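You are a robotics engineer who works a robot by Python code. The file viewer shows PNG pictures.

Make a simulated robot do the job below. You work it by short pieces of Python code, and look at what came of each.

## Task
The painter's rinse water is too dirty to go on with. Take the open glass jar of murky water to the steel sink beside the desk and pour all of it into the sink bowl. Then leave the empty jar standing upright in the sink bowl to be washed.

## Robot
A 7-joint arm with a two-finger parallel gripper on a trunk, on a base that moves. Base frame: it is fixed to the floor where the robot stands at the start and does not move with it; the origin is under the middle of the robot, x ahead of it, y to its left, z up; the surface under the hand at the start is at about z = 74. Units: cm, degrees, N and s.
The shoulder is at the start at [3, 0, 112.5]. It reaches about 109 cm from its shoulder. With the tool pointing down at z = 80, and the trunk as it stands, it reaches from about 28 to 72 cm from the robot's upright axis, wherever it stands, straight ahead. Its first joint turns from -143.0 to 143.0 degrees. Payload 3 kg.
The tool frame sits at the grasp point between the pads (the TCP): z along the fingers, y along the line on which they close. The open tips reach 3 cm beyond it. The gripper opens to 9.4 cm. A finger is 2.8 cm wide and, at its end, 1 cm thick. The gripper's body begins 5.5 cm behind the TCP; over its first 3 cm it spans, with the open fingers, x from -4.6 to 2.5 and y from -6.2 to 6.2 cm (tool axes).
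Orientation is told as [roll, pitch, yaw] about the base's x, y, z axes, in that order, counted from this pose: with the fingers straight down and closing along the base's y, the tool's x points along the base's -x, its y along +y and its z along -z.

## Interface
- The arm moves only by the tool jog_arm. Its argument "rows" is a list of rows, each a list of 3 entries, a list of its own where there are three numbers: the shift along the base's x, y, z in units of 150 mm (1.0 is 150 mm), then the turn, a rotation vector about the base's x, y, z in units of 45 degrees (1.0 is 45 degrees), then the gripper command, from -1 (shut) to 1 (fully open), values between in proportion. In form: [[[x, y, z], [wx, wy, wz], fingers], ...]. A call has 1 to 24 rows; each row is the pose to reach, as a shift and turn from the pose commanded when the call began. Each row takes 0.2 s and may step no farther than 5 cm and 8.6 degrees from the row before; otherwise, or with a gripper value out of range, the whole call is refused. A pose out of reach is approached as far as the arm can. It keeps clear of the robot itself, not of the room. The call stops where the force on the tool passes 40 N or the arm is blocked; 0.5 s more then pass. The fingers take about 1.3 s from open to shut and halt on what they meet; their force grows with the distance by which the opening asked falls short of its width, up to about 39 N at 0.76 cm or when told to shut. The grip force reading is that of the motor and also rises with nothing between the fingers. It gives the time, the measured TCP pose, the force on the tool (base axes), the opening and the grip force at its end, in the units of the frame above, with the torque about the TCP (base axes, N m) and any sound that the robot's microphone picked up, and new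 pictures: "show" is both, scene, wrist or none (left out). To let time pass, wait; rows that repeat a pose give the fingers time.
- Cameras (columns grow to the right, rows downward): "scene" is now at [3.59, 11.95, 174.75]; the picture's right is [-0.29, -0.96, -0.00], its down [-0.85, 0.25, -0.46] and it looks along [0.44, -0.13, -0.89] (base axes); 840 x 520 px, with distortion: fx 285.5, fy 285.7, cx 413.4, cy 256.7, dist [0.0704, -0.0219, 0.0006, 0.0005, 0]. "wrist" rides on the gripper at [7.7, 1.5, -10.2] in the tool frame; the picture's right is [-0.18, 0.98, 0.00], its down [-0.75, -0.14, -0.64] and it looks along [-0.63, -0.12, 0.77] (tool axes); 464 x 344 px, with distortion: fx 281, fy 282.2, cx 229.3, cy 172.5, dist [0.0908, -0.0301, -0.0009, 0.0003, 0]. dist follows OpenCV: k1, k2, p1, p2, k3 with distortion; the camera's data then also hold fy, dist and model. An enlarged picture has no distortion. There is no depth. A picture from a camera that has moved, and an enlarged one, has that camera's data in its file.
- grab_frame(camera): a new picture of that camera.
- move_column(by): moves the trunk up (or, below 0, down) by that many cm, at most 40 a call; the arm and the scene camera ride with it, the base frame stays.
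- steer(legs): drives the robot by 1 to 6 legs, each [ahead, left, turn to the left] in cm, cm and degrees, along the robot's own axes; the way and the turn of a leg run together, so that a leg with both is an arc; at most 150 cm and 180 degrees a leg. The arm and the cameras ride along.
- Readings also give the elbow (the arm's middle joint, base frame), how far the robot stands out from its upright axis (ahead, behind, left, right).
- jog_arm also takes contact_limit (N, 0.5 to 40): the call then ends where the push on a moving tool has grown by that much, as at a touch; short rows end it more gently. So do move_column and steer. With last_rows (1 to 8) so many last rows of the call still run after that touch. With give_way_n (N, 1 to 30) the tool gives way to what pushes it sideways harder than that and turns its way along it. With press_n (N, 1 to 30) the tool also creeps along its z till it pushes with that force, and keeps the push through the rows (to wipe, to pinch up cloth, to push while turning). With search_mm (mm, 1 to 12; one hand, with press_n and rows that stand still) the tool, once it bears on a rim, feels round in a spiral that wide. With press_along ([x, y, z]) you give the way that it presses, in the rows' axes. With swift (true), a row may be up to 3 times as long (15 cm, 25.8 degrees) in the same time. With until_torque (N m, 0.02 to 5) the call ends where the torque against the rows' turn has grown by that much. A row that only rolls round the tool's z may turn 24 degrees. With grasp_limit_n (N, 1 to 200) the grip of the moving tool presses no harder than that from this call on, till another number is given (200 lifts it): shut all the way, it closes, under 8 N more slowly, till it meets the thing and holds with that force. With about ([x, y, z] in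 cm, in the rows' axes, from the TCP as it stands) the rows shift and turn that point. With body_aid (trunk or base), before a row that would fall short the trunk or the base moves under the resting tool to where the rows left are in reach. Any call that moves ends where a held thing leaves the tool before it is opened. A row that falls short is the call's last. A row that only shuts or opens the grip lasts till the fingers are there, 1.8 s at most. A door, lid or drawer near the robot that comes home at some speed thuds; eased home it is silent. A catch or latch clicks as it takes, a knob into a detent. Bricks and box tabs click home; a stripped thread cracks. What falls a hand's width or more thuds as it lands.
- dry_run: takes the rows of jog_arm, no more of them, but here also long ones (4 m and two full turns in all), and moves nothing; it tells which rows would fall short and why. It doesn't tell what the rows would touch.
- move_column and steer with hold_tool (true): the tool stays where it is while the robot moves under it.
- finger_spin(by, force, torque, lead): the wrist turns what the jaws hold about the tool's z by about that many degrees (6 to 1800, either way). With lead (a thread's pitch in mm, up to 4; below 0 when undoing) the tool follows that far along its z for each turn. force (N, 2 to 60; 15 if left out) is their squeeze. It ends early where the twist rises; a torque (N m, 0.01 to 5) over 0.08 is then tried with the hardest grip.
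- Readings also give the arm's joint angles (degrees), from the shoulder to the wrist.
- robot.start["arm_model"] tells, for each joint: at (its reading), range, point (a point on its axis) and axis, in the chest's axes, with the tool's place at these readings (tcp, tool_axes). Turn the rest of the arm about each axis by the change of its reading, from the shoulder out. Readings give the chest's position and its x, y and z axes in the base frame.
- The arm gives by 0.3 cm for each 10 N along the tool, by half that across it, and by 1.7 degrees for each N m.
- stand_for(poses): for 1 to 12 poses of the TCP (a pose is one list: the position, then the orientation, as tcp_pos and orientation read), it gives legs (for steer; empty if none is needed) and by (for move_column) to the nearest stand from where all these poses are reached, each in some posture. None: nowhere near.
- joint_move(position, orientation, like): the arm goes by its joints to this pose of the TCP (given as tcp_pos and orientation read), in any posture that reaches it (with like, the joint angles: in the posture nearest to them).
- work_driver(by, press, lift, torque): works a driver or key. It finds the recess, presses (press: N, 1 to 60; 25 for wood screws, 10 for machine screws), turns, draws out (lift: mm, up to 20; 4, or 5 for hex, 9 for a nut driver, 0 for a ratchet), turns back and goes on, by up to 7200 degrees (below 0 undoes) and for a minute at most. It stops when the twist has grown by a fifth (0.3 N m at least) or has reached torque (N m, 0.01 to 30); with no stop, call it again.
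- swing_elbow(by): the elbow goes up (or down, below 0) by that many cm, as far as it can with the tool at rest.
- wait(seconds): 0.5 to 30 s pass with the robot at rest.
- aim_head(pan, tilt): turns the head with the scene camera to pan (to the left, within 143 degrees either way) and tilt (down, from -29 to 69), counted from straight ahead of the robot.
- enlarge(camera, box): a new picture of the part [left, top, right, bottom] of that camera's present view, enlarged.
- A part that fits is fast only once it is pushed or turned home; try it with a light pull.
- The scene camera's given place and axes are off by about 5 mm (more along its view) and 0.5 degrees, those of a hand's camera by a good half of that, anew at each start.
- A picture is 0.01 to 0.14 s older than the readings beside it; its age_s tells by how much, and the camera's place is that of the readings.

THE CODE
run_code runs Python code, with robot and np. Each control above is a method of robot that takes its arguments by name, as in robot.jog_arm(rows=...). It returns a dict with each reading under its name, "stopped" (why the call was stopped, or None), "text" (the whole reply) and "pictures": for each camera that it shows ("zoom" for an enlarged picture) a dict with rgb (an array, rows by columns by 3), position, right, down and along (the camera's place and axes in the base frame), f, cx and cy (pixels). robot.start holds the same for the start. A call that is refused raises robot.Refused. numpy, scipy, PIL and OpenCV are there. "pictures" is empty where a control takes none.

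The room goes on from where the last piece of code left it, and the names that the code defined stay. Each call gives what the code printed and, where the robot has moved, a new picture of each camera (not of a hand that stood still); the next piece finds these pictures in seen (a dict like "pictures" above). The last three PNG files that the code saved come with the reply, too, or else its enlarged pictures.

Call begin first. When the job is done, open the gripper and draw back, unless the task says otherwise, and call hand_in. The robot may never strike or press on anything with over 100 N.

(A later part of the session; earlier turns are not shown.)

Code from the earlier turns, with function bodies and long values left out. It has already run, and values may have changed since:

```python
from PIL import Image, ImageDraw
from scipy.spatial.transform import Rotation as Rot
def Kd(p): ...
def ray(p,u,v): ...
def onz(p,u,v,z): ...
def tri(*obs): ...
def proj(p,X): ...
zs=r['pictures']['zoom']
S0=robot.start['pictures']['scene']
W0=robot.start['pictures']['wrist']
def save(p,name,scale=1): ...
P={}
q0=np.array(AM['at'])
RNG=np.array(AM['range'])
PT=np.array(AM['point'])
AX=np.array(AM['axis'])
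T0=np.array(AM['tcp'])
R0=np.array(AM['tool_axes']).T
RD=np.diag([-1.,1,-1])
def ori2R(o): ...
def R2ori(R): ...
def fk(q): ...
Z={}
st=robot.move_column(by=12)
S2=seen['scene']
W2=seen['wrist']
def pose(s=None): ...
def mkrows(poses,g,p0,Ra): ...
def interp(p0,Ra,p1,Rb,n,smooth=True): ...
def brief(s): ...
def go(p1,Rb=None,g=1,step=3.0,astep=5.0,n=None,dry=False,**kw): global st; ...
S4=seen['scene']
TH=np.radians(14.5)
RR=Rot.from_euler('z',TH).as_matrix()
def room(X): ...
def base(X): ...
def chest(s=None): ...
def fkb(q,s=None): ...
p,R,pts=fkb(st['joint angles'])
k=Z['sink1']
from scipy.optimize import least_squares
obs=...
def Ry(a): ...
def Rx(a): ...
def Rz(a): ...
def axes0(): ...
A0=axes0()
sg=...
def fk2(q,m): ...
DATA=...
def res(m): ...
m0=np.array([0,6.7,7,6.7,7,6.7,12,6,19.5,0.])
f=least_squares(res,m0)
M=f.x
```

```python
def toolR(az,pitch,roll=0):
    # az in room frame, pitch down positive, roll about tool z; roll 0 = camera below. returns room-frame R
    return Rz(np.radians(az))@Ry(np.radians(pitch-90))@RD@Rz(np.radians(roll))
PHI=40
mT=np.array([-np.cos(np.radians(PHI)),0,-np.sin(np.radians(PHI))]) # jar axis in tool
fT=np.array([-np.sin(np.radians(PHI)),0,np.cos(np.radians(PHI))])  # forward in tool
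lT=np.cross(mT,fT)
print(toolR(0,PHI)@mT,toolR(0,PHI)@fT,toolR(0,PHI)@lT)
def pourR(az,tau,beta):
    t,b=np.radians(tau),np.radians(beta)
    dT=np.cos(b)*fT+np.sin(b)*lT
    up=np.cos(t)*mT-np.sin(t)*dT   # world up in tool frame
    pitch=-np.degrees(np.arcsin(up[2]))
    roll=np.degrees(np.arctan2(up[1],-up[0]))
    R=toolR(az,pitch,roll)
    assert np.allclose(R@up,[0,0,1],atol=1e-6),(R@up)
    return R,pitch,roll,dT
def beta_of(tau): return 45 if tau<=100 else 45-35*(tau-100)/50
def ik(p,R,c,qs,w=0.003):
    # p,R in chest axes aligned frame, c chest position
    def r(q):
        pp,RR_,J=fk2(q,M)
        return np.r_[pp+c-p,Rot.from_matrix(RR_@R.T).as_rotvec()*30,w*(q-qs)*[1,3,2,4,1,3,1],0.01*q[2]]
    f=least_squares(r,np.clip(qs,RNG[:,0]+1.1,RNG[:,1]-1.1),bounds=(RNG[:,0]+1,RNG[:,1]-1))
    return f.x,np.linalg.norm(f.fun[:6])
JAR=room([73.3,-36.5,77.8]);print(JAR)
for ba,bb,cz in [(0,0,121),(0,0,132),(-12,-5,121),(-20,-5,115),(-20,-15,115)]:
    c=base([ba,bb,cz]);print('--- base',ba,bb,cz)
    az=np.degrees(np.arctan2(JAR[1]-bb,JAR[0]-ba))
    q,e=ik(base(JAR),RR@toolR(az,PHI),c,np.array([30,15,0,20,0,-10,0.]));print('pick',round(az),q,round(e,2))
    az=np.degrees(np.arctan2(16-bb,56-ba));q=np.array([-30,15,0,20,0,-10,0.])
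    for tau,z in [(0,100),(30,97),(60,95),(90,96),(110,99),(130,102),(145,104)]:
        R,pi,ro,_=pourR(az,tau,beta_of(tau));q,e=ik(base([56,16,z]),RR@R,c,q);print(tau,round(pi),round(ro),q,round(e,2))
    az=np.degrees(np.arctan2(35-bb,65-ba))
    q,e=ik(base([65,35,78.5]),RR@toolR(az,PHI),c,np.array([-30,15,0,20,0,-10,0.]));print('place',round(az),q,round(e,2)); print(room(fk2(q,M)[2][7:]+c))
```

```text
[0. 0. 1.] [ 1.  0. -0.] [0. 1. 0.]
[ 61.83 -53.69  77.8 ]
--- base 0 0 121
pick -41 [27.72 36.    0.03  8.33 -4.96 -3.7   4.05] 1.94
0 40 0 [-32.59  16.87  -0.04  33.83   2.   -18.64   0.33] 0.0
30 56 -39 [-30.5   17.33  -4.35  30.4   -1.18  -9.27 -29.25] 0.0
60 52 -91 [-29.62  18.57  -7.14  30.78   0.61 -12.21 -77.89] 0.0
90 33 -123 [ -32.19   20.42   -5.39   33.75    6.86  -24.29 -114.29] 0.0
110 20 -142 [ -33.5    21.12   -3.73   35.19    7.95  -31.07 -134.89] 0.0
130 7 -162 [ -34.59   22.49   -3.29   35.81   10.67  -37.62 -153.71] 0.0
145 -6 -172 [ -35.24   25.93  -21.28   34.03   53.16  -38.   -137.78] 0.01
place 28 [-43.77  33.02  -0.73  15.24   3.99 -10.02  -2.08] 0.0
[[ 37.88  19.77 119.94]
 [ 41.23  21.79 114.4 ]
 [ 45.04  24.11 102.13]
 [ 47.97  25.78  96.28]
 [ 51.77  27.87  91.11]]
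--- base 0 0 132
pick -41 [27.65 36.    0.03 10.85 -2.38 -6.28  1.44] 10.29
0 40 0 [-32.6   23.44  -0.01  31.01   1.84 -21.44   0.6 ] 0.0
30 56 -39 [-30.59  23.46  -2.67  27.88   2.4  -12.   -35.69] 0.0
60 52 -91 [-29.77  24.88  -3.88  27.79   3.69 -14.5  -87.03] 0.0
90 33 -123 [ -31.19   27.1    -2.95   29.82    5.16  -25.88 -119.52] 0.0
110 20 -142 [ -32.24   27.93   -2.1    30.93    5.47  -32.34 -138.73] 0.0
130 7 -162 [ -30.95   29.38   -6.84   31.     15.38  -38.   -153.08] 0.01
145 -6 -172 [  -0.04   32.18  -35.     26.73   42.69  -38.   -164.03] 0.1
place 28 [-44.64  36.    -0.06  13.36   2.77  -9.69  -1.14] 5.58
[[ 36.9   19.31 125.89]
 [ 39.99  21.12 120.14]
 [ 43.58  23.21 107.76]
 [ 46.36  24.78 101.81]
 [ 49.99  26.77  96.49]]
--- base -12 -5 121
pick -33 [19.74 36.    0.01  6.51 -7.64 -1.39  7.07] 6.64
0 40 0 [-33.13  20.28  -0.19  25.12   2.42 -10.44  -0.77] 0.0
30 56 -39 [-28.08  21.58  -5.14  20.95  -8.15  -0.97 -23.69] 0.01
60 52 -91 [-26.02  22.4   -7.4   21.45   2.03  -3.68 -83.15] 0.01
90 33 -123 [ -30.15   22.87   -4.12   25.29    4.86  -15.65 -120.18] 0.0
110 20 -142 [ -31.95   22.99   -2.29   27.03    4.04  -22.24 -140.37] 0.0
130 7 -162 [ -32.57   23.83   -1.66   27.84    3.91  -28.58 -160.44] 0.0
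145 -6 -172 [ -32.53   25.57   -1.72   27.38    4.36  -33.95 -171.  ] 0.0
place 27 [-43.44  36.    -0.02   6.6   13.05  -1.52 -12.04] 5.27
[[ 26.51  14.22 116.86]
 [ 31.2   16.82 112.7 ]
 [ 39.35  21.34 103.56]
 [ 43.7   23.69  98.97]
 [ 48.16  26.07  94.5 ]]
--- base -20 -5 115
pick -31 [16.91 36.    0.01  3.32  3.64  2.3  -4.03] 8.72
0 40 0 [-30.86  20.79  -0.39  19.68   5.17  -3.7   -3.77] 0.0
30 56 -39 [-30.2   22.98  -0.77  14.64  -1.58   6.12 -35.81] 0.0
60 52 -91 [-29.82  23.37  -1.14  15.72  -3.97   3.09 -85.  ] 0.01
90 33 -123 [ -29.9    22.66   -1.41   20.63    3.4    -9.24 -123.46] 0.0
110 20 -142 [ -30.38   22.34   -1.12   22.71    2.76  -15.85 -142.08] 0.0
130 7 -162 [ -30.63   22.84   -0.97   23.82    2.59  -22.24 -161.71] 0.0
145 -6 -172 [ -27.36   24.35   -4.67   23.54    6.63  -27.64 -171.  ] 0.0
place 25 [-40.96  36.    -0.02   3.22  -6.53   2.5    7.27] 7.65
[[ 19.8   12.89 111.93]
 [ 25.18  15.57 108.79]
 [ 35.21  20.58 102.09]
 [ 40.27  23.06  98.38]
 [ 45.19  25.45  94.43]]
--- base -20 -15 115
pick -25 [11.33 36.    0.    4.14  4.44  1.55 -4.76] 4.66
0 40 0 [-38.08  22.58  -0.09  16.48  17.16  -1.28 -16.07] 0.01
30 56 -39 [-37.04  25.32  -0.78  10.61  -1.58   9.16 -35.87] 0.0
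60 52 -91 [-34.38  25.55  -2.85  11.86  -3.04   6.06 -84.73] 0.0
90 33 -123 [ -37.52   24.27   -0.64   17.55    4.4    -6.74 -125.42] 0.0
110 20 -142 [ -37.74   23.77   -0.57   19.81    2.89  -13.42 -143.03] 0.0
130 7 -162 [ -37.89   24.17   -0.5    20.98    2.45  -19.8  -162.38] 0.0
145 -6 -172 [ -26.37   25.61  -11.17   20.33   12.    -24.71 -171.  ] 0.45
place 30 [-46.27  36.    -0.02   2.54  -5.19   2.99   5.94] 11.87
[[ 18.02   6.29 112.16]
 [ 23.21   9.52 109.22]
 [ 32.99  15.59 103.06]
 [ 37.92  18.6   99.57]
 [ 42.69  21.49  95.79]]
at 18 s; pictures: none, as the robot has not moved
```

```python
for z in (95,100,105,110,115):
    print(z,[round(float(np.hypot(*(onz(S0,*u,z)[:2]-[0.27,-0.18]))),1) for u in [(391,395),(410,348),(450,318),(573,430),(550,497)]])
for ba,bb,cz,cz2 in [(-5,-3,106,112),(-6,-5,104,110),(-4,-2,108,114)]:
    c=base([ba,bb,cz]);print('--- base',ba,bb,cz)
    az=np.degrees(np.arctan2(JAR[1]-bb,JAR[0]-ba))
    q,e=ik(base(JAR),RR@toolR(az,PHI),c,np.array([30,15,0,20,0,-10,0.]));print('pick',round(az),q,round(e,2));print(room(fk2(q,M)[2][[2,4,6,8,9,11]]+c))
    c=base([ba,bb,cz2])
    az=np.degrees(np.arctan2(16-bb,57-ba));q=np.array([-30,15,0,20,0,-10,0.])
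    for tau,z in [(0,100),(30,97),(60,95),(90,96),(110,99),(130,102),(145,104)]:
        R,pi,ro,_=pourR(az,tau,beta_of(tau));q,e=ik(base([57,16,z]),RR@R,c,q);print(tau,round(pi),round(ro),q,round(e,2))
    az=np.degrees(np.arctan2(35-bb,65-ba))
    q,e=ik(base([65,35,78.5]),RR@toolR(az,PHI),c,np.array([-30,15,0,20,0,-10,0.]));print('place',round(az),q,round(e,2)); print(room(fk2(q,M)[2][[2,4,6,8,9,11]]+c))
```

```text
95 [18.3, 19.0, 21.5, 24.9, 23.3]
100 [18.0, 18.4, 20.3, 22.6, 21.3]
105 [17.6, 17.7, 19.0, 20.3, 19.3]
110 [17.2, 17.1, 17.9, 17.9, 17.4]
115 [16.9, 16.6, 16.7, 15.6, 15.4]
--- base -5 -3 106
pick -37 [25.56 29.53 -1.3  11.84 -2.46 -1.99  2.31] 0.0
[[  4.07  -8.91 116.09]
 [ 14.59 -17.58 116.43]
 [ 25.37 -25.85 115.37]
 [ 34.8  -33.09 108.99]
 [ 42.   -38.62  99.61]
 [ 49.85 -44.6   90.41]]
0 40 0 [-33.29  13.83  -0.25  30.4    2.48 -11.03  -0.46] 0.0
30 56 -39 [-31.06  15.14  -3.21  26.55 -13.74  -2.01 -19.43] 0.0
60 52 -91 [-27.42  15.81  -9.55  27.28 -14.74  -5.28 -60.98] 0.0
90 33 -123 [ -31.06   16.4    -7.54   31.31    4.9   -17.11 -111.56] 0.0
110 20 -142 [ -33.     16.57   -4.4    33.14    5.97  -23.85 -135.6 ] 0.0
130 7 -162 [ -33.82   17.48   -3.3    34.19    6.96  -30.58 -156.54] 0.0
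145 -6 -172 [ -34.15   19.28   -2.25   34.19    7.06  -36.67 -168.08] 0.0
place 28 [-44.4   30.21  -0.31  14.06   5.32  -5.64  -3.8 ] 0.0
[[  5.02   0.61 121.94]
 [ 16.82   7.43 121.79]
 [ 28.44  14.28 120.  ]
 [ 37.85  19.82 112.13]
 [ 44.    23.45 101.2 ]
 [ 51.79  27.83  91.11]]
--- base -6 -5 104
pick -36 [23.88 28.22 -1.26 13.04 -2.57 -2.28  2.6 ] 0.0
[[  3.02 -10.56 114.38]
 [ 13.74 -18.89 115.65]
 [ 24.77 -26.87 115.38]
 [ 34.46 -33.91 109.21]
 [ 41.68 -39.18  99.68]
 [ 49.62 -44.92  90.41]]
0 40 0 [-34.61  13.49  -0.38  29.33   2.77  -9.26  -0.61] 0.0
30 56 -39 [-33.55  14.98  -1.43  25.39 -16.25  -0.23 -19.47] 0.0
60 52 -91 [-28.72  15.54  -8.78  26.22 -22.41  -3.68 -54.77] 0.0
90 33 -123 [ -31.75   15.8    -8.09   30.44    4.26  -15.38 -110.65] 0.0
110 20 -142 [ -34.02   15.87   -4.59   32.35    5.69  -22.1  -135.62] 0.0
130 7 -162 [ -34.91   16.66   -3.31   33.48    6.47  -28.84 -156.98] 0.0
145 -6 -172 [ -35.28   18.38   -2.18   33.59    6.37  -34.99 -168.71] 0.0
place 29 [-45.89  30.12   0.15  12.85   6.32  -3.94  -5.1 ] 0.0
[[  3.89  -1.21 119.96]
 [ 15.54   5.88 119.88]
 [ 27.13  12.86 118.28]
 [ 36.86  18.73 111.05]
 [ 43.79  22.9  100.79]
 [ 51.9   27.62  91.11]]
--- base -4 -2 108
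pick -38 [26.45 30.52 -1.19 11.23 -2.5  -2.17  2.16] 0.0
[[  5.12  -8.13 117.87]
 [ 15.5  -16.97 117.49]
 [ 26.08 -25.41 115.8 ]
 [ 35.26 -32.72 109.13]
 [ 42.29 -38.31  99.65]
 [ 50.   -44.41  90.41]]
0 40 0 [-32.76  14.39  -0.17  31.16   2.3  -12.6   -0.3 ] 0.0
30 56 -39 [-30.05  15.52  -4.19  27.39 -10.06  -3.53 -21.6 ] 0.0
60 52 -91 [-27.43  16.32  -9.29  28.06  -9.09  -6.67 -66.63] 0.0
90 33 -123 [ -31.01   17.18   -6.89   31.88    5.37  -18.62 -112.64] 0.0
110 20 -142 [ -32.7    17.45   -4.16   33.62    6.21  -25.37 -135.71] 0.0
130 7 -162 [ -33.49   18.46   -3.26   34.59    7.42  -32.08 -156.21] 0.0
145 -6 -172 [ -33.94   20.35   -3.28   34.46    9.86  -38.   -165.9 ] 0.0
place 28 [-43.92  30.67  -0.46  14.58   4.79  -6.8   -3.13] 0.0
[[  6.13   1.59 123.83]
 [ 17.98   8.33 123.35]
 [ 29.55  15.11 121.17]
 [ 38.64  20.43 112.8 ]
 [ 44.21  23.7  101.46]
 [ 51.75  27.9   91.11]]
at 18 s; pictures: none, as the robot has not moved
```

```python
print('lamp',room(tri((W2,38,172),(S4,752,347))[0]),'holder',room(tri((W2,68,152),(S4,722,340))[0]))
go([44,0,130],ori2R([0,-20,0]))
go([48,-19,126],ori2R([0,-25,-22]))
st=robot.steer(legs=[[-4,-4,0]]);print(st['text'])
st=robot.aim_head(pan=-10,tilt=50)
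```

```text
lamp [ 38.84 -61.43 116.86] holder [ 31.2  -37.35 136.1 ]
t 22.6 pos [44.01, 0.05, 129.92] ori [0.2, -19.8, -0.1] F [-0.1, 0.0, -0.3] T [-0.01, 0.03, 0.0] gap 9.4 0.1 q [0.5, 2.2, -1.1, 34.8, 9.6, 4.9, -8.7] stopped None 
t 25.9 pos [48.04, -19.12, 126.11] ori [-0.1, -25.1, -21.9] F [-0.1, -0.7, -0.7] T [-0.02, -0.03, -0.01] gap 9.4 0.2 q [23.4, 6.6, -0.1, 32.4, 8.0, 1.8, -9.2] stopped None 
t: 27.4
tcp_pos: [44.06, -23.92, 125.81]
orientation: [0.1, -24.7, -22.1]
force: [-0.6, 0.1, -0.2]
wrist_torque: [0.02, -0.03, 0.01]
finger_gap: 9.4
grip_force: 0.0
joint angles: [25.5, 7.0, 0.8, 32.0, 6.7, 2.0, -10.7]
elbow: [23.88, -16.52, 166.97]
trunk travel left (down, up): [-33.4, 5.6]
robot x, y, heading: [-4.07, -4.14, 0.1]
stands out: [52.5, 29.7, 26.9, 26.9]
chest position: [-3.71, -3.43, 132.63]
chest axes: [[1.0, -0.0001, -0.0026], [0.0001, 1.0, -0.0065], [0.0026, 0.0065, 1.0]]
head pan, tilt: [19.9, 54.9]
at 29 s; pictures: scene, wrist
```

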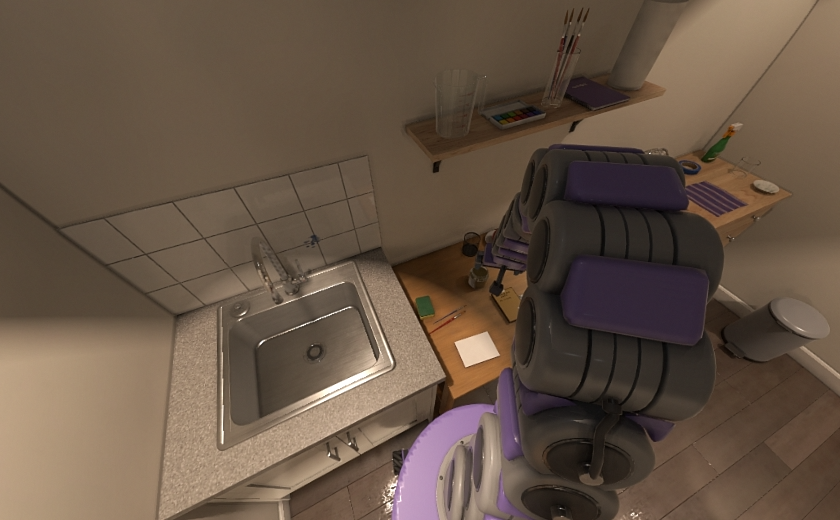

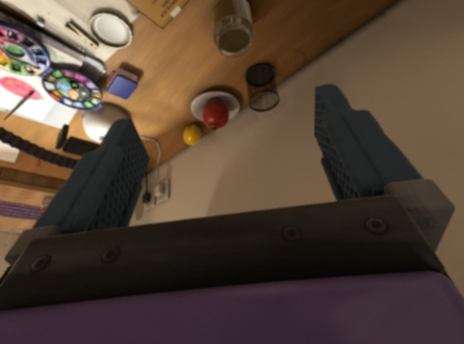

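```python
S5=seen['scene'];W5=seen['wrist']
X,e=tri((W2,38,172),(S4,752,347),(W5,103,122),(W0,18,200));print('lamp',room(X),e)
X,e=tri((W2,38,172),(W5,103,122),(W0,18,200));print('lamp',room(X),e)
X,e=tri((W2,68,152),(S4,722,340),(W5,80,146));print('holder',room(X),e)
def crop(p,box,name,s=4):
    im=Image.fromarray(p['rgb']).crop(box);im.resize((im.width*s,im.height*s),Image.LANCZOS).save(name)
crop(S4,(620,240,840,480),'c1.png');crop(W5,(0,0,240,220),'c2.png');crop(W2,(0,20,200,240),'c3.png')
```

```text
lamp [  57.62 -112.39   70.87] [1.12, 1.57, 0.27, 0.48]
lamp [  57.34 -113.04   70.22] [0.62, 0.58, 0.07]
holder [ 39.47 -59.1  113.29] [0.36, 2.17, 1.84]
at 29 s; pictures: c1.png, c2.png, c3.png
```

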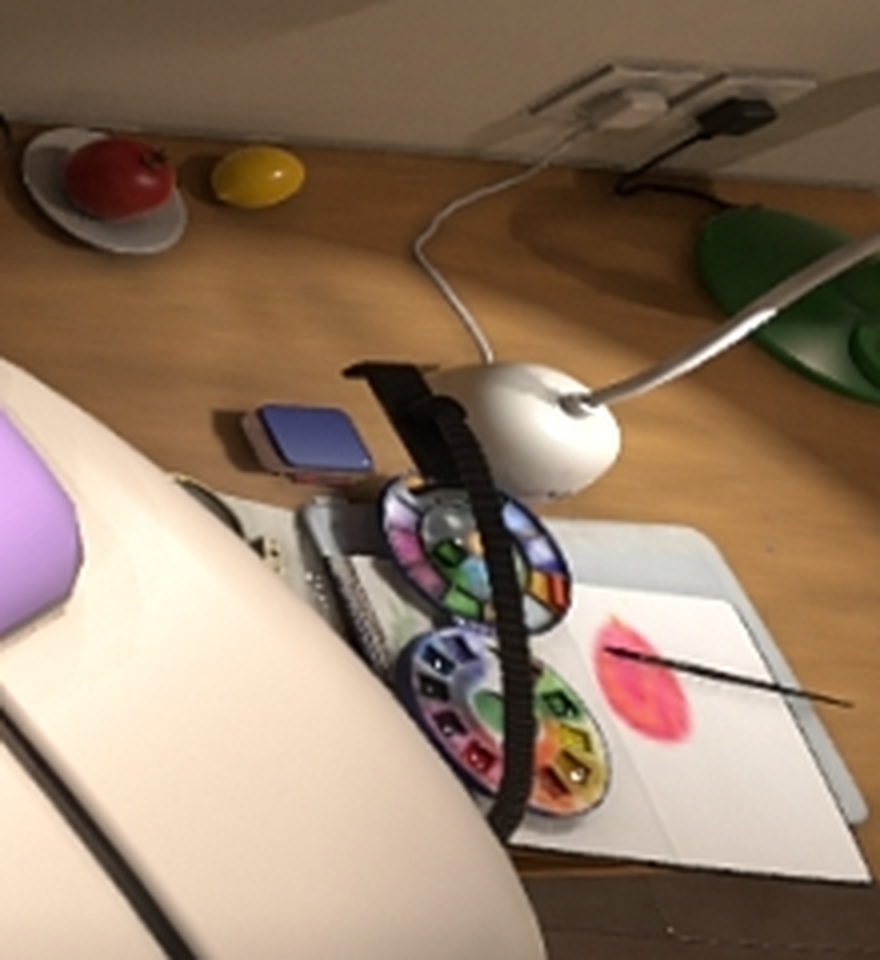

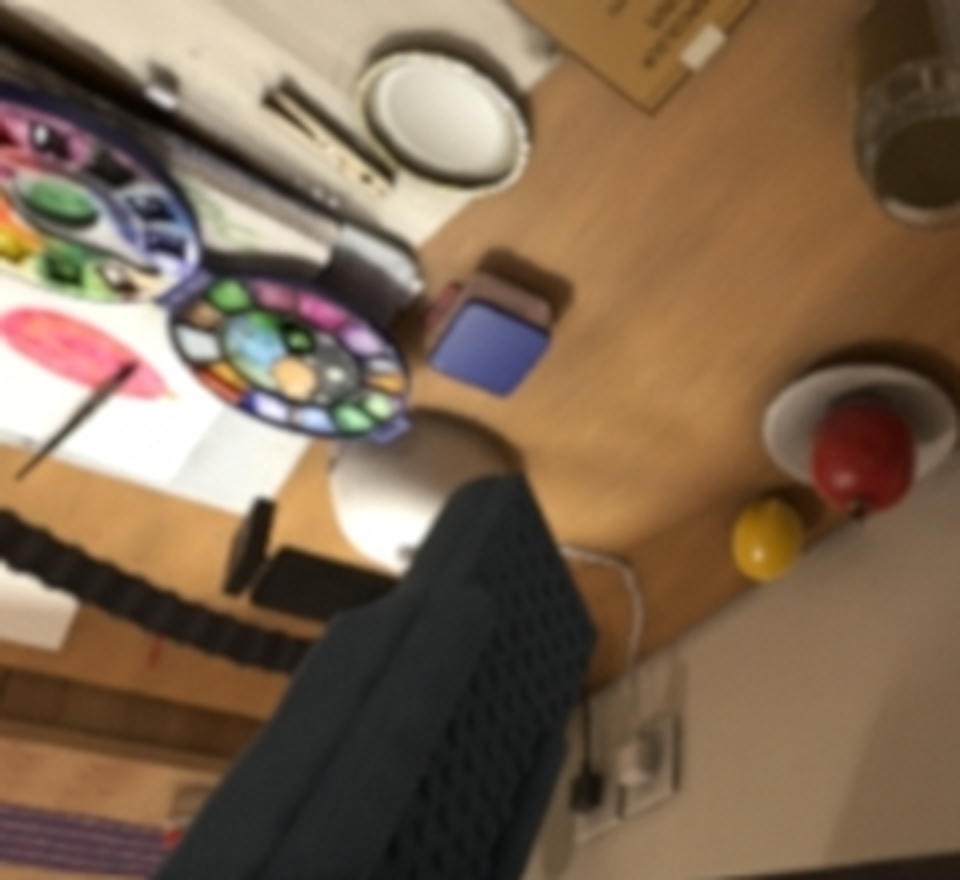

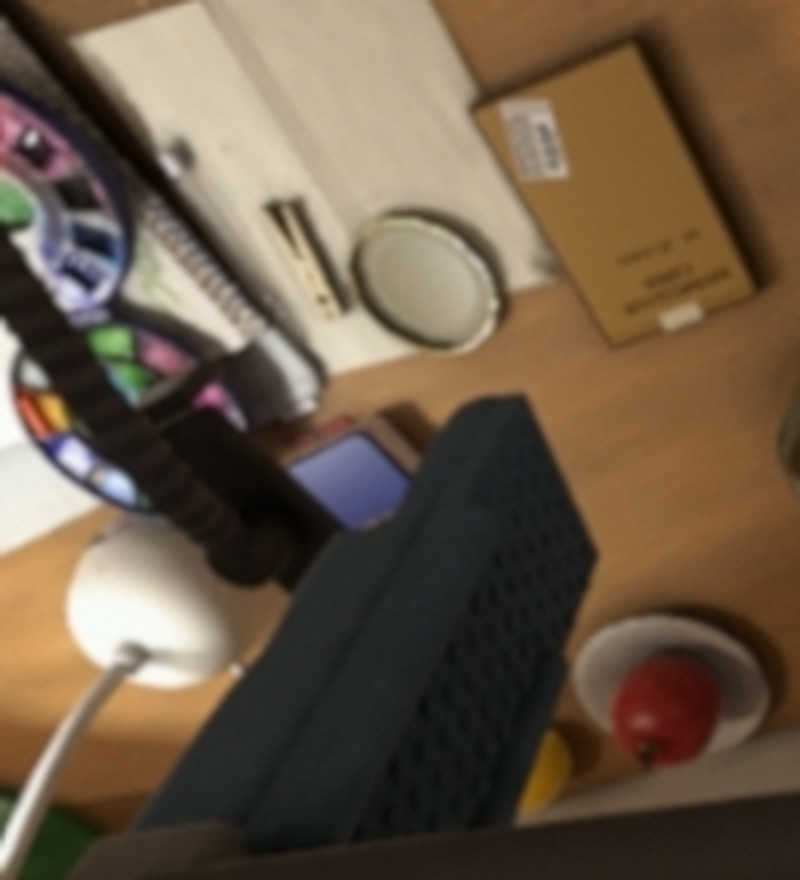

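```python
X,e=tri((W2,48,117),(W5,62,137));print('jaw',room(X),e)
X,e=tri((W2,40,128),(W5,64,149));print('plate corner',room(X),e)
X,e=tri((W2,62.5,157.5),(S4,731,342));print('ball',room(X),e)
X,e=tri((W2,48,117),(W5,62,137),(S4,728,361));print('jaw',room(X),e)
print('clamp',room(onz(P['b'],320,316,78)))
```

```text
jaw [ 35.28 -58.17 112.57] [0.3, 0.3]
plate corner [ 35.82 -59.16 113.5 ] [0.4, 0.4]
ball [ 30.05 -35.48 138.71] [0.21, 0.21]
jaw [ 35.6  -57.95 113.15] [0.73, 0.41, 1.0]
clamp [ 18.8  -66.72  78.  ]
at 29 s; pictures: none, as the robot has not moved
```

```python
st=robot.move_column(by=-26);brief(st);print(st['chest position'],st['elbow'])
AZ=-36.0
Rg=RR@toolR(AZ,PHI);print(R2ori(Rg))
J=np.array([73.3,-36.5,77.8])
go(J-20*Rg[:,2]+[0,0,3],Rg,dry=True)
go(J-20*Rg[:,2]+[0,0,3],Rg,step=2)
print(st['chest position'],room(st['elbow']))
```

```text
t 32.5 pos [43.76, -23.75, 99.94] ori [-0.1, -24.9, -22.1] F [0.1, -1.0, -0.8] T [0.01, 0.0, -0.01] gap 9.4 0.0 q [24.3, 6.8, 0.2, 32.3, 7.4, 1.9, -9.7] stopped None 
[-3.79, -4.04, 106.7] [23.81, -15.87, 140.73]
[  0.  -50.  -21.5]
every row is in reach
t 35.8 pos [59.14, -30.68, 93.63] ori [0.3, -50.0, -21.7] F [0.5, 0.4, -0.6] T [0.0, -0.01, 0.01] gap 9.4 0.1 q [20.8, 15.1, 7.4, 28.3, -2.0, -9.5, -12.5] stopped None 
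[-3.68, -4.3, 106.58] [ 25.64 -29.91 129.21]
at 36 s; pictures: scene, wrist
```

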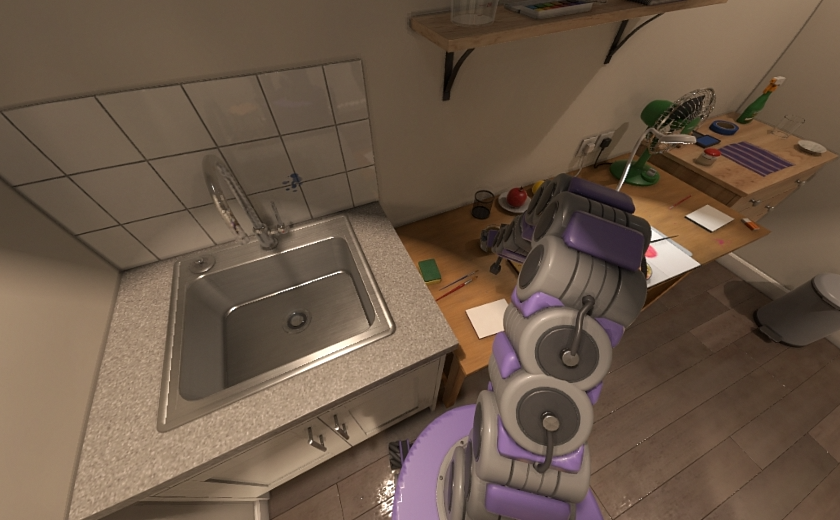

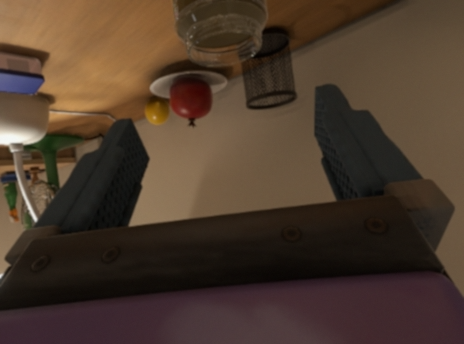

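```python
W6=seen['wrist']
go(J-12*Rg[:,2],Rg,step=1.5)
W7=robot.grab_frame(camera='wrist')['pictures']['wrist'];save(W7,'w7.png',2)
Z['w7']=robot.enlarge(camera='wrist',box=[130,0,330,150])['pictures']['zoom'];save(Z['w7'],'z7.png',2)
Z['s7']=robot.enlarge(camera='scene',box=[440,190,560,290])['pictures']['zoom'];save(Z['s7'],'zs7.png',1)
print(room(st['elbow']))
```

```text
t 38.5 pos [64.91, -33.12, 85.55] ori [-0.3, -49.9, -21.2] F [-0.6, 0.0, 0.1] T [0.01, -0.01, -0.04] gap 9.4 0.0 q [15.5, 20.9, 10.3, 23.0, -8.0, -8.3, -8.2] stopped None 
[ 30.42 -32.37 120.59]
at 39 s; pictures: scene, wrist, w7.png, z7.png, zs7.png
```

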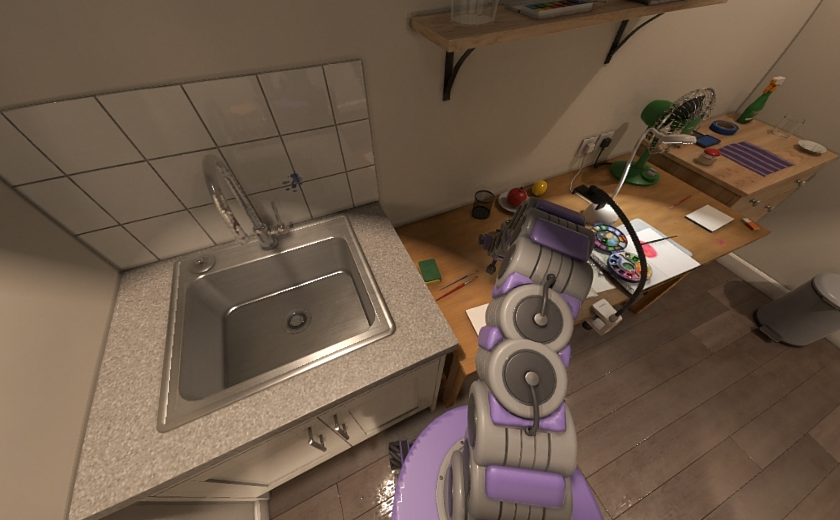

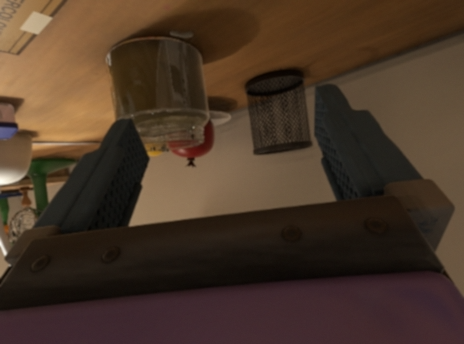

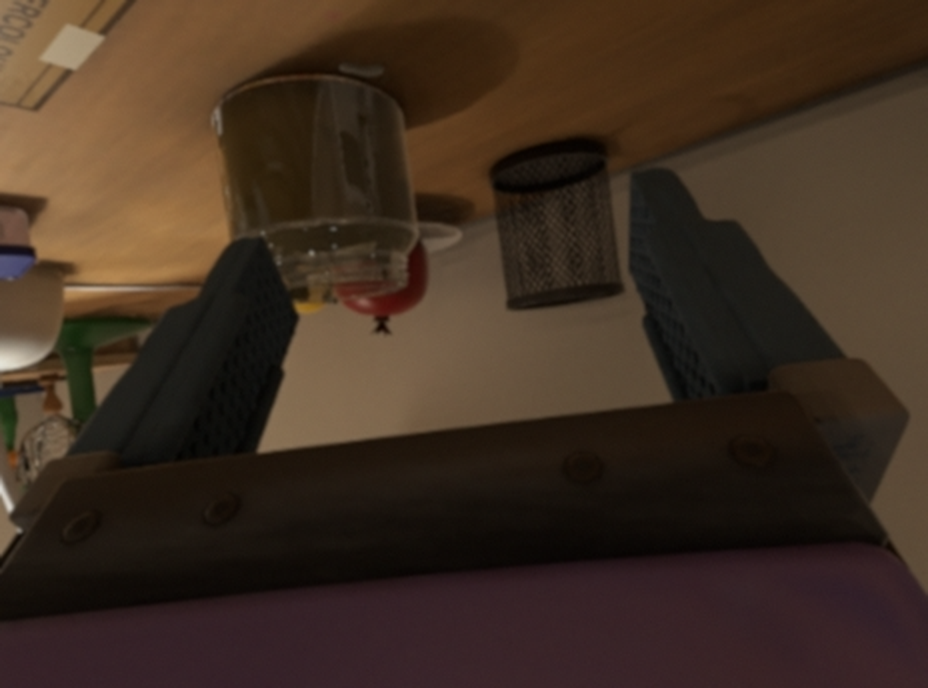

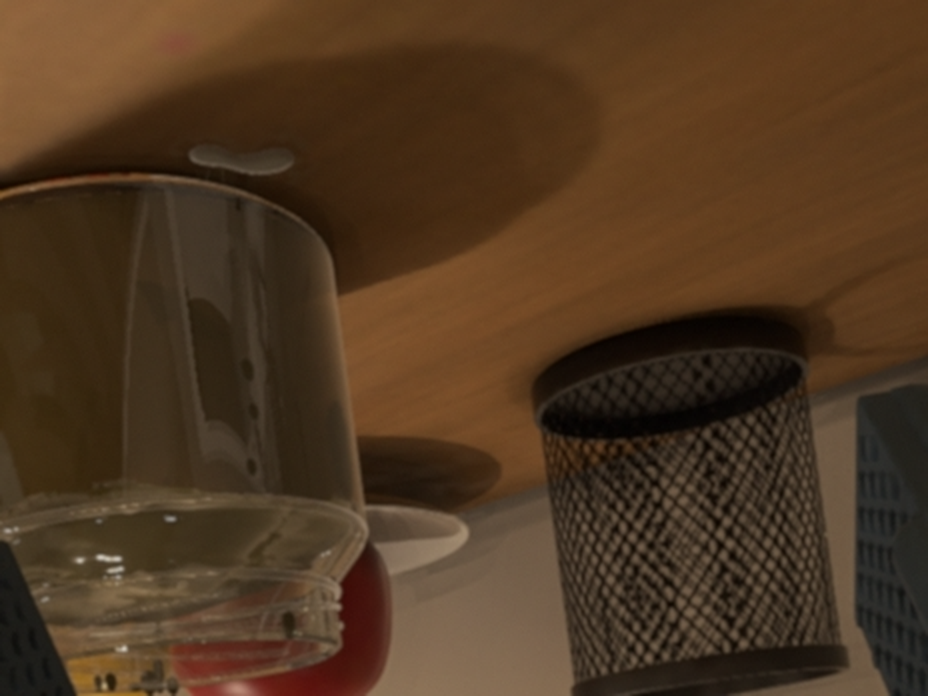

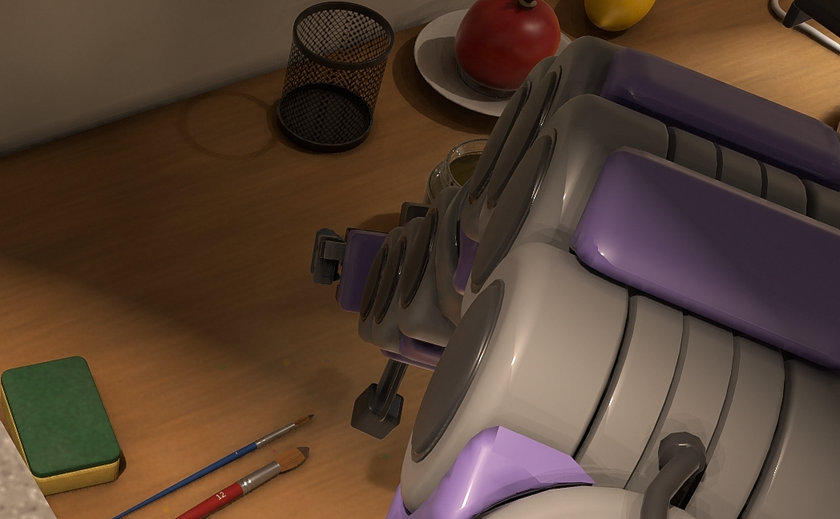

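```python
Z['w7']=robot.enlarge(camera='wrist',box=[75,25,245,155])['pictures']['zoom']
def circ(c,r,z): 
    t=np.linspace(0,2*np.pi,90);return np.stack([c[0]+r*np.cos(t),c[1]+r*np.sin(t),np.full(90,z)],1)
def overlay(p,curves,name,s=2):
    im=Image.fromarray(p['rgb']).resize((p['rgb'].shape[1]*s,p['rgb'].shape[0]*s),Image.LANCZOS);d=ImageDraw.Draw(im)
    for cv in curves:
        uv=(proj(p,cv)+0.5)*s-0.5
        for u in uv: d.ellipse([u[0]-1,u[1]-1,u[0]+1,u[1]+1],fill=(0,255,0))
    im.save(name)
save(Z['w7'],'z7.png',2)
overlay(Z['w7'],[circ(J,4.35,74.1),circ(J,4.35,80.2),circ(J,3.6,82.5)],'o7.png')
print(Z['w7']['position'],st['robot x, y, heading'])
```

```text
[ 53.47 -27.17  86.11] [-4.15, -4.16, -0.2]
at 41 s; pictures: z7.png, o7.png
```

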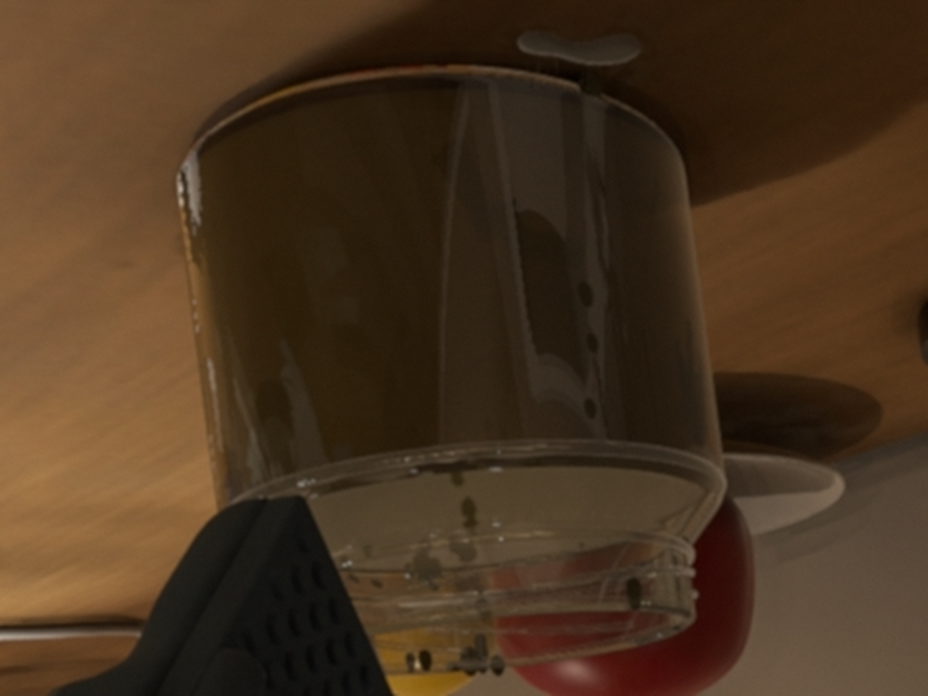

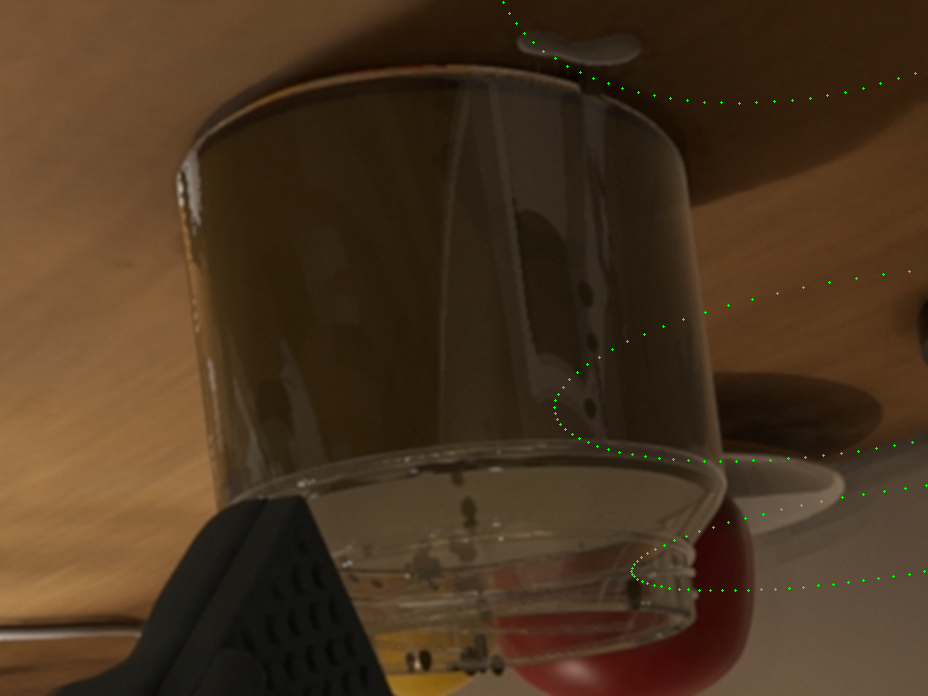

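```python
S7=seen['scene'] if 'scene' in seen else None
mesh=base([81.01,-61.08,74.3])
cur=[circ(J,4.35,74.1),circ(J,4.35,80.2),circ(J,3.6,82.5),circ(mesh,4,74.3)]
overlay(W6,cur,'o6.png');overlay(W7,cur,'o7.png');overlay(Z['s7'],cur,'os7.png',1)
print(st['text'])
for u in [(300,83),(460,65),(600,95)]: print(onz(Z['w7'],u[0]/2,u[1]/2,74))
print('puddle',onz(Z['w7'],580/2,48/2,74))
```

```text
t: 38.5
tcp_pos: [64.91, -33.12, 85.55]
orientation: [-0.3, -49.9, -21.2]
force: [-0.6, 0.0, 0.1]
wrist_torque: [0.01, -0.01, -0.04]
finger_gap: 9.4
grip_force: 0.0
joint angles: [15.5, 20.9, 10.3, 23.0, -8.0, -8.3, -8.2]
elbow: [37.56, -23.72, 120.59]
joints allow a turn about the tool's z of: [190.0, -200.0]
trunk travel left (down, up): [-7.4, 31.6]
robot x, y, heading: [-4.15, -4.16, -0.2]
stands out: [73.9, 29.8, 27.0, 35.5]
chest position: [-3.65, -4.31, 106.58]
chest axes: [[1.0, -0.0003, -0.0027], [0.0003, 1.0, 0.0012], [0.0027, -0.0012, 1.0]]
head pan, tilt: [-9.9, 50.0]
[ 71.11 -44.23  74.  ]
[ 72.38 -42.13  74.  ]
[ 74.69 -41.17  74.  ]
puddle [ 73.25 -40.47  74.  ]
at 41 s; pictures: o6.png, o7.png, os7.png
```

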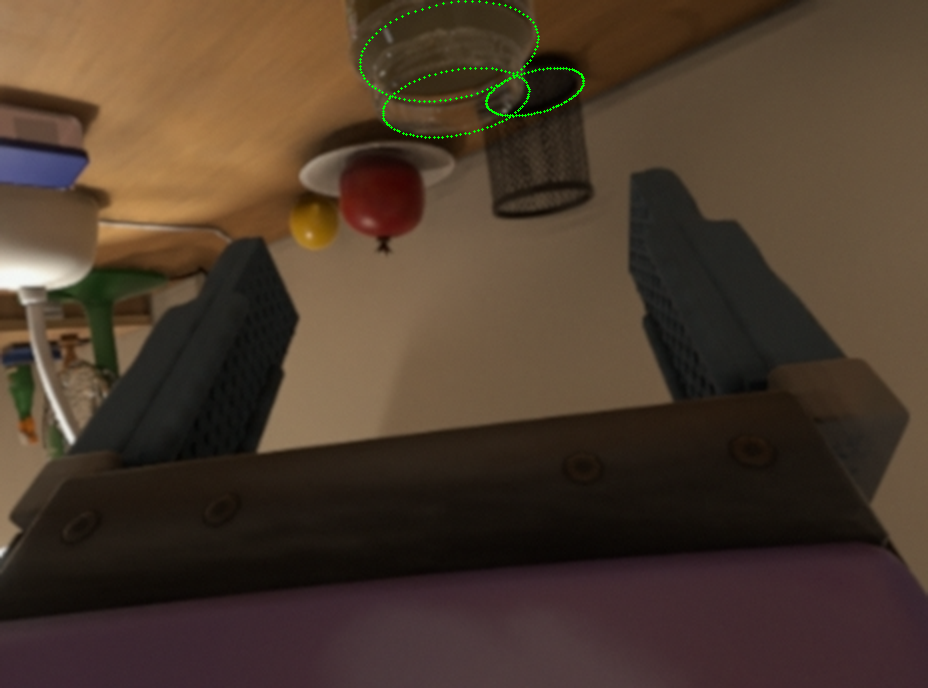

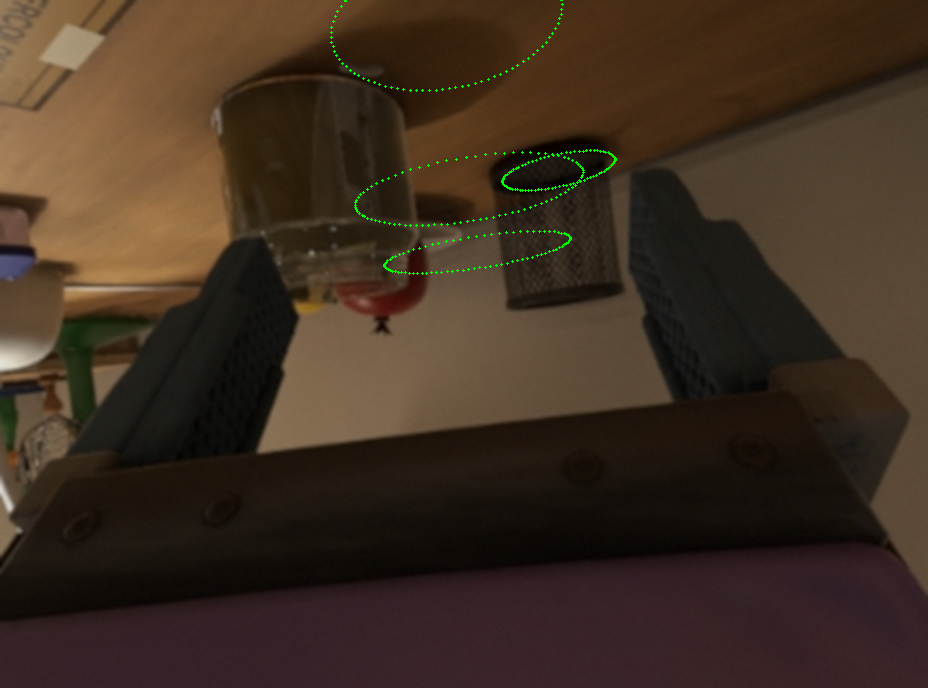

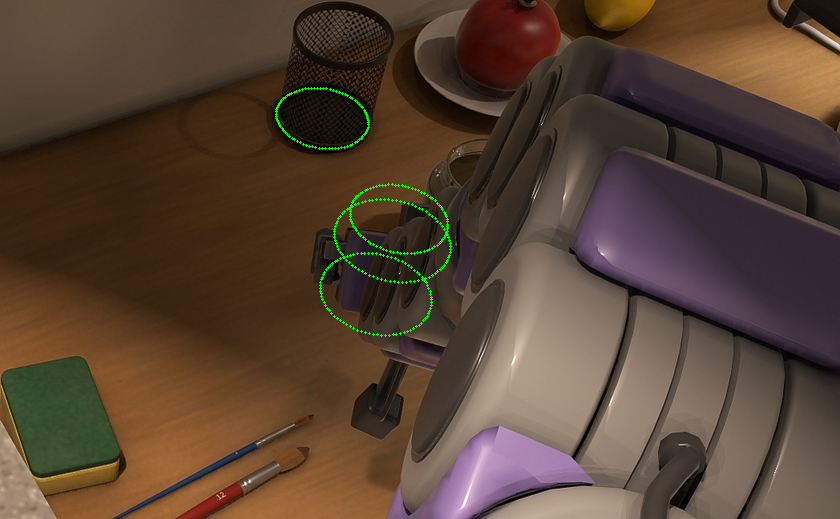

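```python
S7=robot.grab_frame(camera='scene')['pictures']['scene']
st=robot.wait(seconds=2);brief(st)
z8=robot.enlarge(camera='wrist',box=[75,25,245,155])['pictures']['zoom']
print('diff',np.abs(z8['rgb'].astype(float)-Z['w7']['rgb']).mean())
Z['hold']=robot.enlarge(camera='scene',box=[550,165,690,345])['pictures']['zoom'];save(Z['hold'],'h.png')
save(z8,'z8.png',2)
def fitjar(p,sil,bot,sh,x0,zd=74.05,rfix=None):
    def res(x):
        cx,cy,r,zs_=x;o=[]
        for u in sil:
            a,d=ray(p,*u);d2=d[:2]/np.linalg.norm(d[:2]);v=np.array([cx,cy])-a[:2]
            o.append(abs(d2[0]*v[1]-d2[1]*v[0])-r)
        for u in bot:
            X=onz(p,*u,zd);o.append(0.5*(np.hypot(X[0]-cx,X[1]-cy)-r+0.1))
        for u in sh:
            X=onz(p,*u,zs_);o.append(0.3*(np.hypot(X[0]-cx,X[1]-cy)-r))
        if rfix: o.append(10*(r-rfix))
        return o
    f=least_squares(res,x0);return f.x,np.std(f.fun)
h=lambda L:[((u+0.5)/2-0.5,(v+0.5)/2-0.5) for u,v in L]
print(fitjar(Z['w7'],h([(179,205),(198,350),(215,490),(688,190),(706,330),(722,455)]),h([(230,114),(300,83),(380,68),(460,65),(540,74),(640,112)]),h([(290,476),(400,450),(520,439),(640,446)]),[75.5,-45.5,4.35,80.2]))
```

```text
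t 43.3 pos [64.9, -33.14, 85.57] ori [-0.3, -49.9, -21.2] F [-0.4, 0.2, 0.3] T [-0.04, 0.02, 0.04] gap 9.4 0.1 q [15.5, 20.9, 10.3, 23.0, -8.0, -8.3, -8.2] stopped None 
diff 2.677196872109922
(array([ 75.22, -45.23,   4.41,  79.91]), np.float64(0.02105483727799998))
at 43 s; pictures: scene, wrist, h.png, z8.png
```

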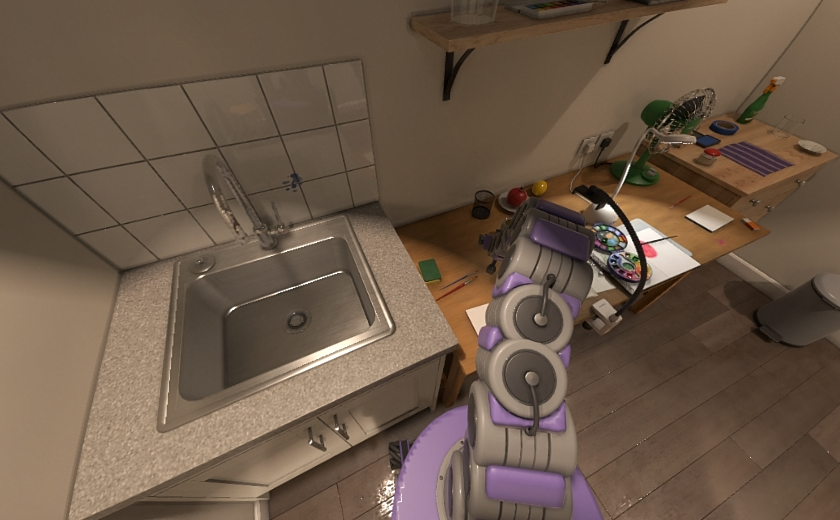

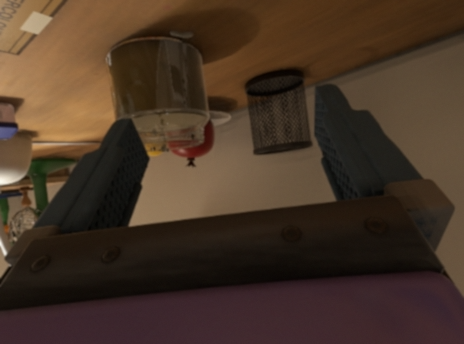

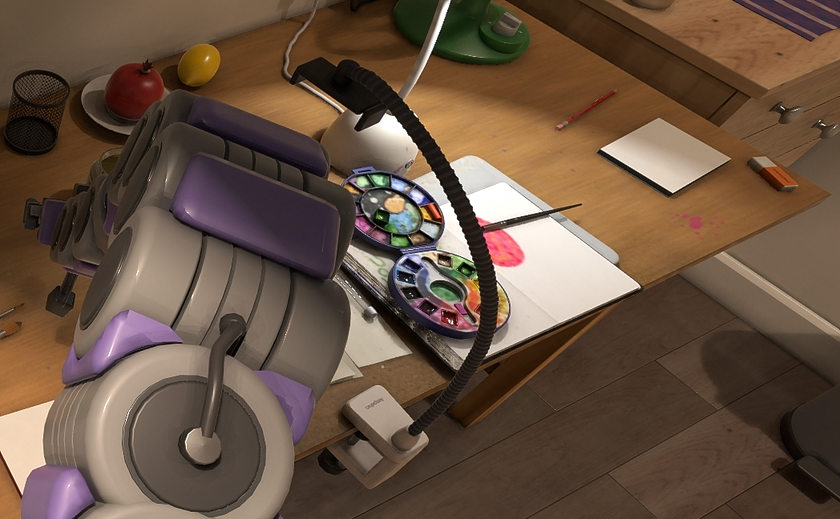

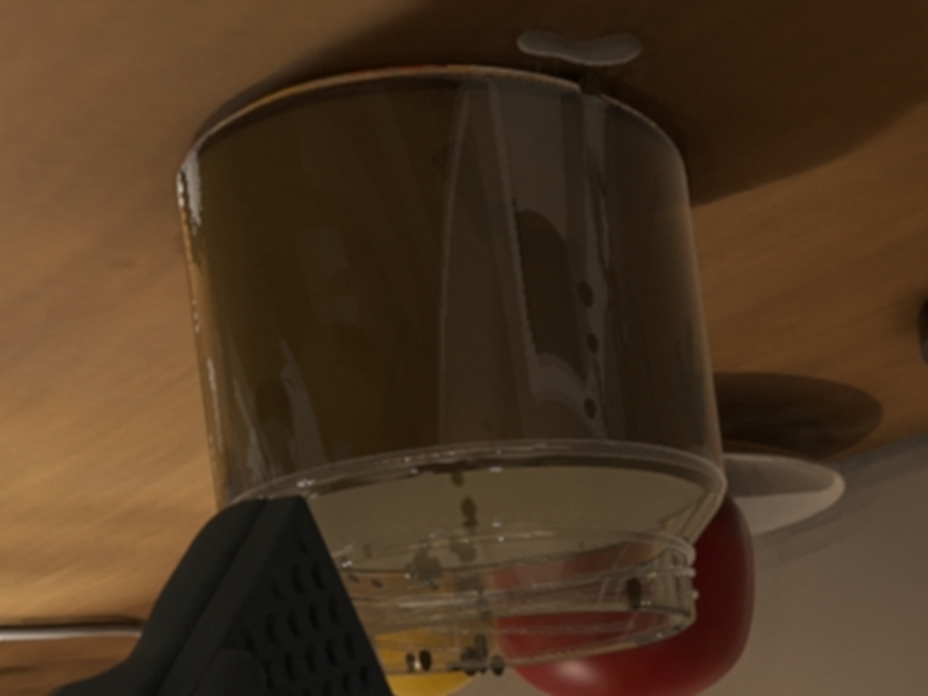

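```python
for nm,o in {'ball':[(Z['hold'],348,68),(S4,731,342),(W2,62.5,157.5)],'far jaw':[(Z['hold'],291,82),(S4,706,333)],'near jaw':[(Z['hold'],358,129),(W2,60,110)],'near jaw2':[(Z['hold'],370,120),(W2,48,117),(W5,62,137)]}.items():
    X,e=tri(*o);print(nm,room(X),e)
J=np.array([75.2,-45.2,77.8]);print(room(J))
HOLD=[np.array([a,-57.5,113.]) for a in np.linspace(34,47,6)]
def dense(Jp,p):
    pts=np.vstack([Jp,p]);return np.vstack([np.linspace(pts[i],pts[i+1],4) for i in range(len(pts)-1)])
for cz in (106.6,102):
  for az in (-42,-50,-58):
    c=np.array([-3.65,-4.3,cz])
    for dz in (0,8):
        q,e=ik(J+[0,0,dz],RR@toolR(az,PHI),c,np.array([25,28,0,13,0,-3,0.]));p,R,Jp=fk2(q,M);D=room(dense(Jp,p)+c)
        print(cz,az,dz,q,round(e,2),'holder',round(min(np.linalg.norm(D-h_,axis=1).min() for h_ in HOLD),1),room(Jp[8]+c))
```

```text
ball [ 38.31 -55.81 118.38] [0.19, 0.89, 0.73]
far jaw [ 43.98 -58.32 111.84] [0.1, 0.1]
near jaw [ 34.26 -54.53 115.08] [0.16, 0.16]
near jaw2 [ 35.14 -57.47 113.58] [0.66, 0.37, 0.58]
[ 61.49 -62.59  77.8 ]
106.6 -42 0 [29.04 34.94 -0.29  2.58  2.5   4.96 -3.15] 0.01 holder 19.9 [ 33.27 -36.81 103.21]
106.6 -42 8 [29.22 29.92 -0.44  6.93  2.96  4.18 -3.43] 0.0 holder 13.7 [ 33.55 -37.08 111.92]
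106.6 -50 0 [ 21.78  35.46   2.92   1.73 -16.93   5.97  22.65] 0.01 holder 21.3 [ 35.01 -34.71 102.63]
106.6 -50 8 [ 19.62  30.31   4.57   6.27 -19.79   5.03  23.61] 0.0 holder 15.0 [ 35.49 -34.84 111.48]
106.6 -58 0 [  25.65   36.     -1.23    0.74  141.2    -8.57 -131.41] 0.26 holder 22.3 [ 35.7  -33.85 102.02]
106.6 -58 8 [ 15.03  31.27   6.05   4.63 -32.97   7.45  42.28] 0.0 holder 16.5 [ 37.02 -33.07 110.37]
102 -42 0 [29.27 31.75 -0.46  5.59  2.75  4.13 -3.3 ] 0.0 holder 19.6 [ 33.56 -37.11 103.97]
102 -42 8 [28.98 27.85 -0.28  8.05  3.04  4.77 -3.5 ] 0.0 holder 13.8 [ 33.36 -36.86 111.39]
102 -50 0 [ 19.65  32.2    4.46   4.85 -18.25   5.03  22.95] 0.0 holder 21.1 [ 35.52 -34.79 103.46]
102 -50 8 [ 20.99  28.12   3.7    7.55 -21.21   5.54  24.45] 0.0 holder 15.0 [ 35.16 -34.88 111.07]
102 -58 0 [ 15.61  33.31   5.56   2.98 -31.17   7.64  41.66] 0.0 holder 22.4 [ 36.93 -33.04 102.19]
102 -58 8 [ 16.58  28.91   5.09   6.2  -34.88   7.81  43.12] 0.01 holder 16.5 [ 36.74 -33.22 110.16]
at 43 s; pictures: none, as the robot has not moved
```

```python
AZ=-45.0;Rg=RR@toolR(AZ,PHI)
st=robot.move_column(by=-4,hold_tool=True);brief(st)
go(J-12*Rg[:,2],Rg,step=1.2,contact_limit=4)
print(st['chest position'],room(st['elbow']))
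Z['w9']=robot.enlarge(camera='wrist',box=[145,0,315,150])['pictures']['zoom']
overlay(Z['w9'],[circ(J,4.4,74.05),circ(J,4.4,79.9),circ(J,3.6,82.4)],'o9.png')
```

```text
t 45.5 pos [64.9, -33.14, 85.57] ori [-0.3, -49.9, -21.2] F [0.3, -0.5, -0.8] T [-0.01, -0.02, 0.0] gap 9.4 0.0 q [14.2, 20.3, 12.0, 23.0, -7.6, -7.9, -10.9] stopped None 
t 49.3 pos [67.13, -40.57, 85.42] ori [0.0, -50.2, -30.4] F [0.3, 0.0, 0.4] T [-0.04, -0.01, 0.01] gap 9.4 0.0 q [13.6, 22.7, 12.6, 18.4, 2.7, -4.6, -13.9] stopped None 
[-3.69, -4.38, 105.51] [ 30.9  -34.11 118.15]
at 49 s; pictures: scene, wrist, o9.png
```

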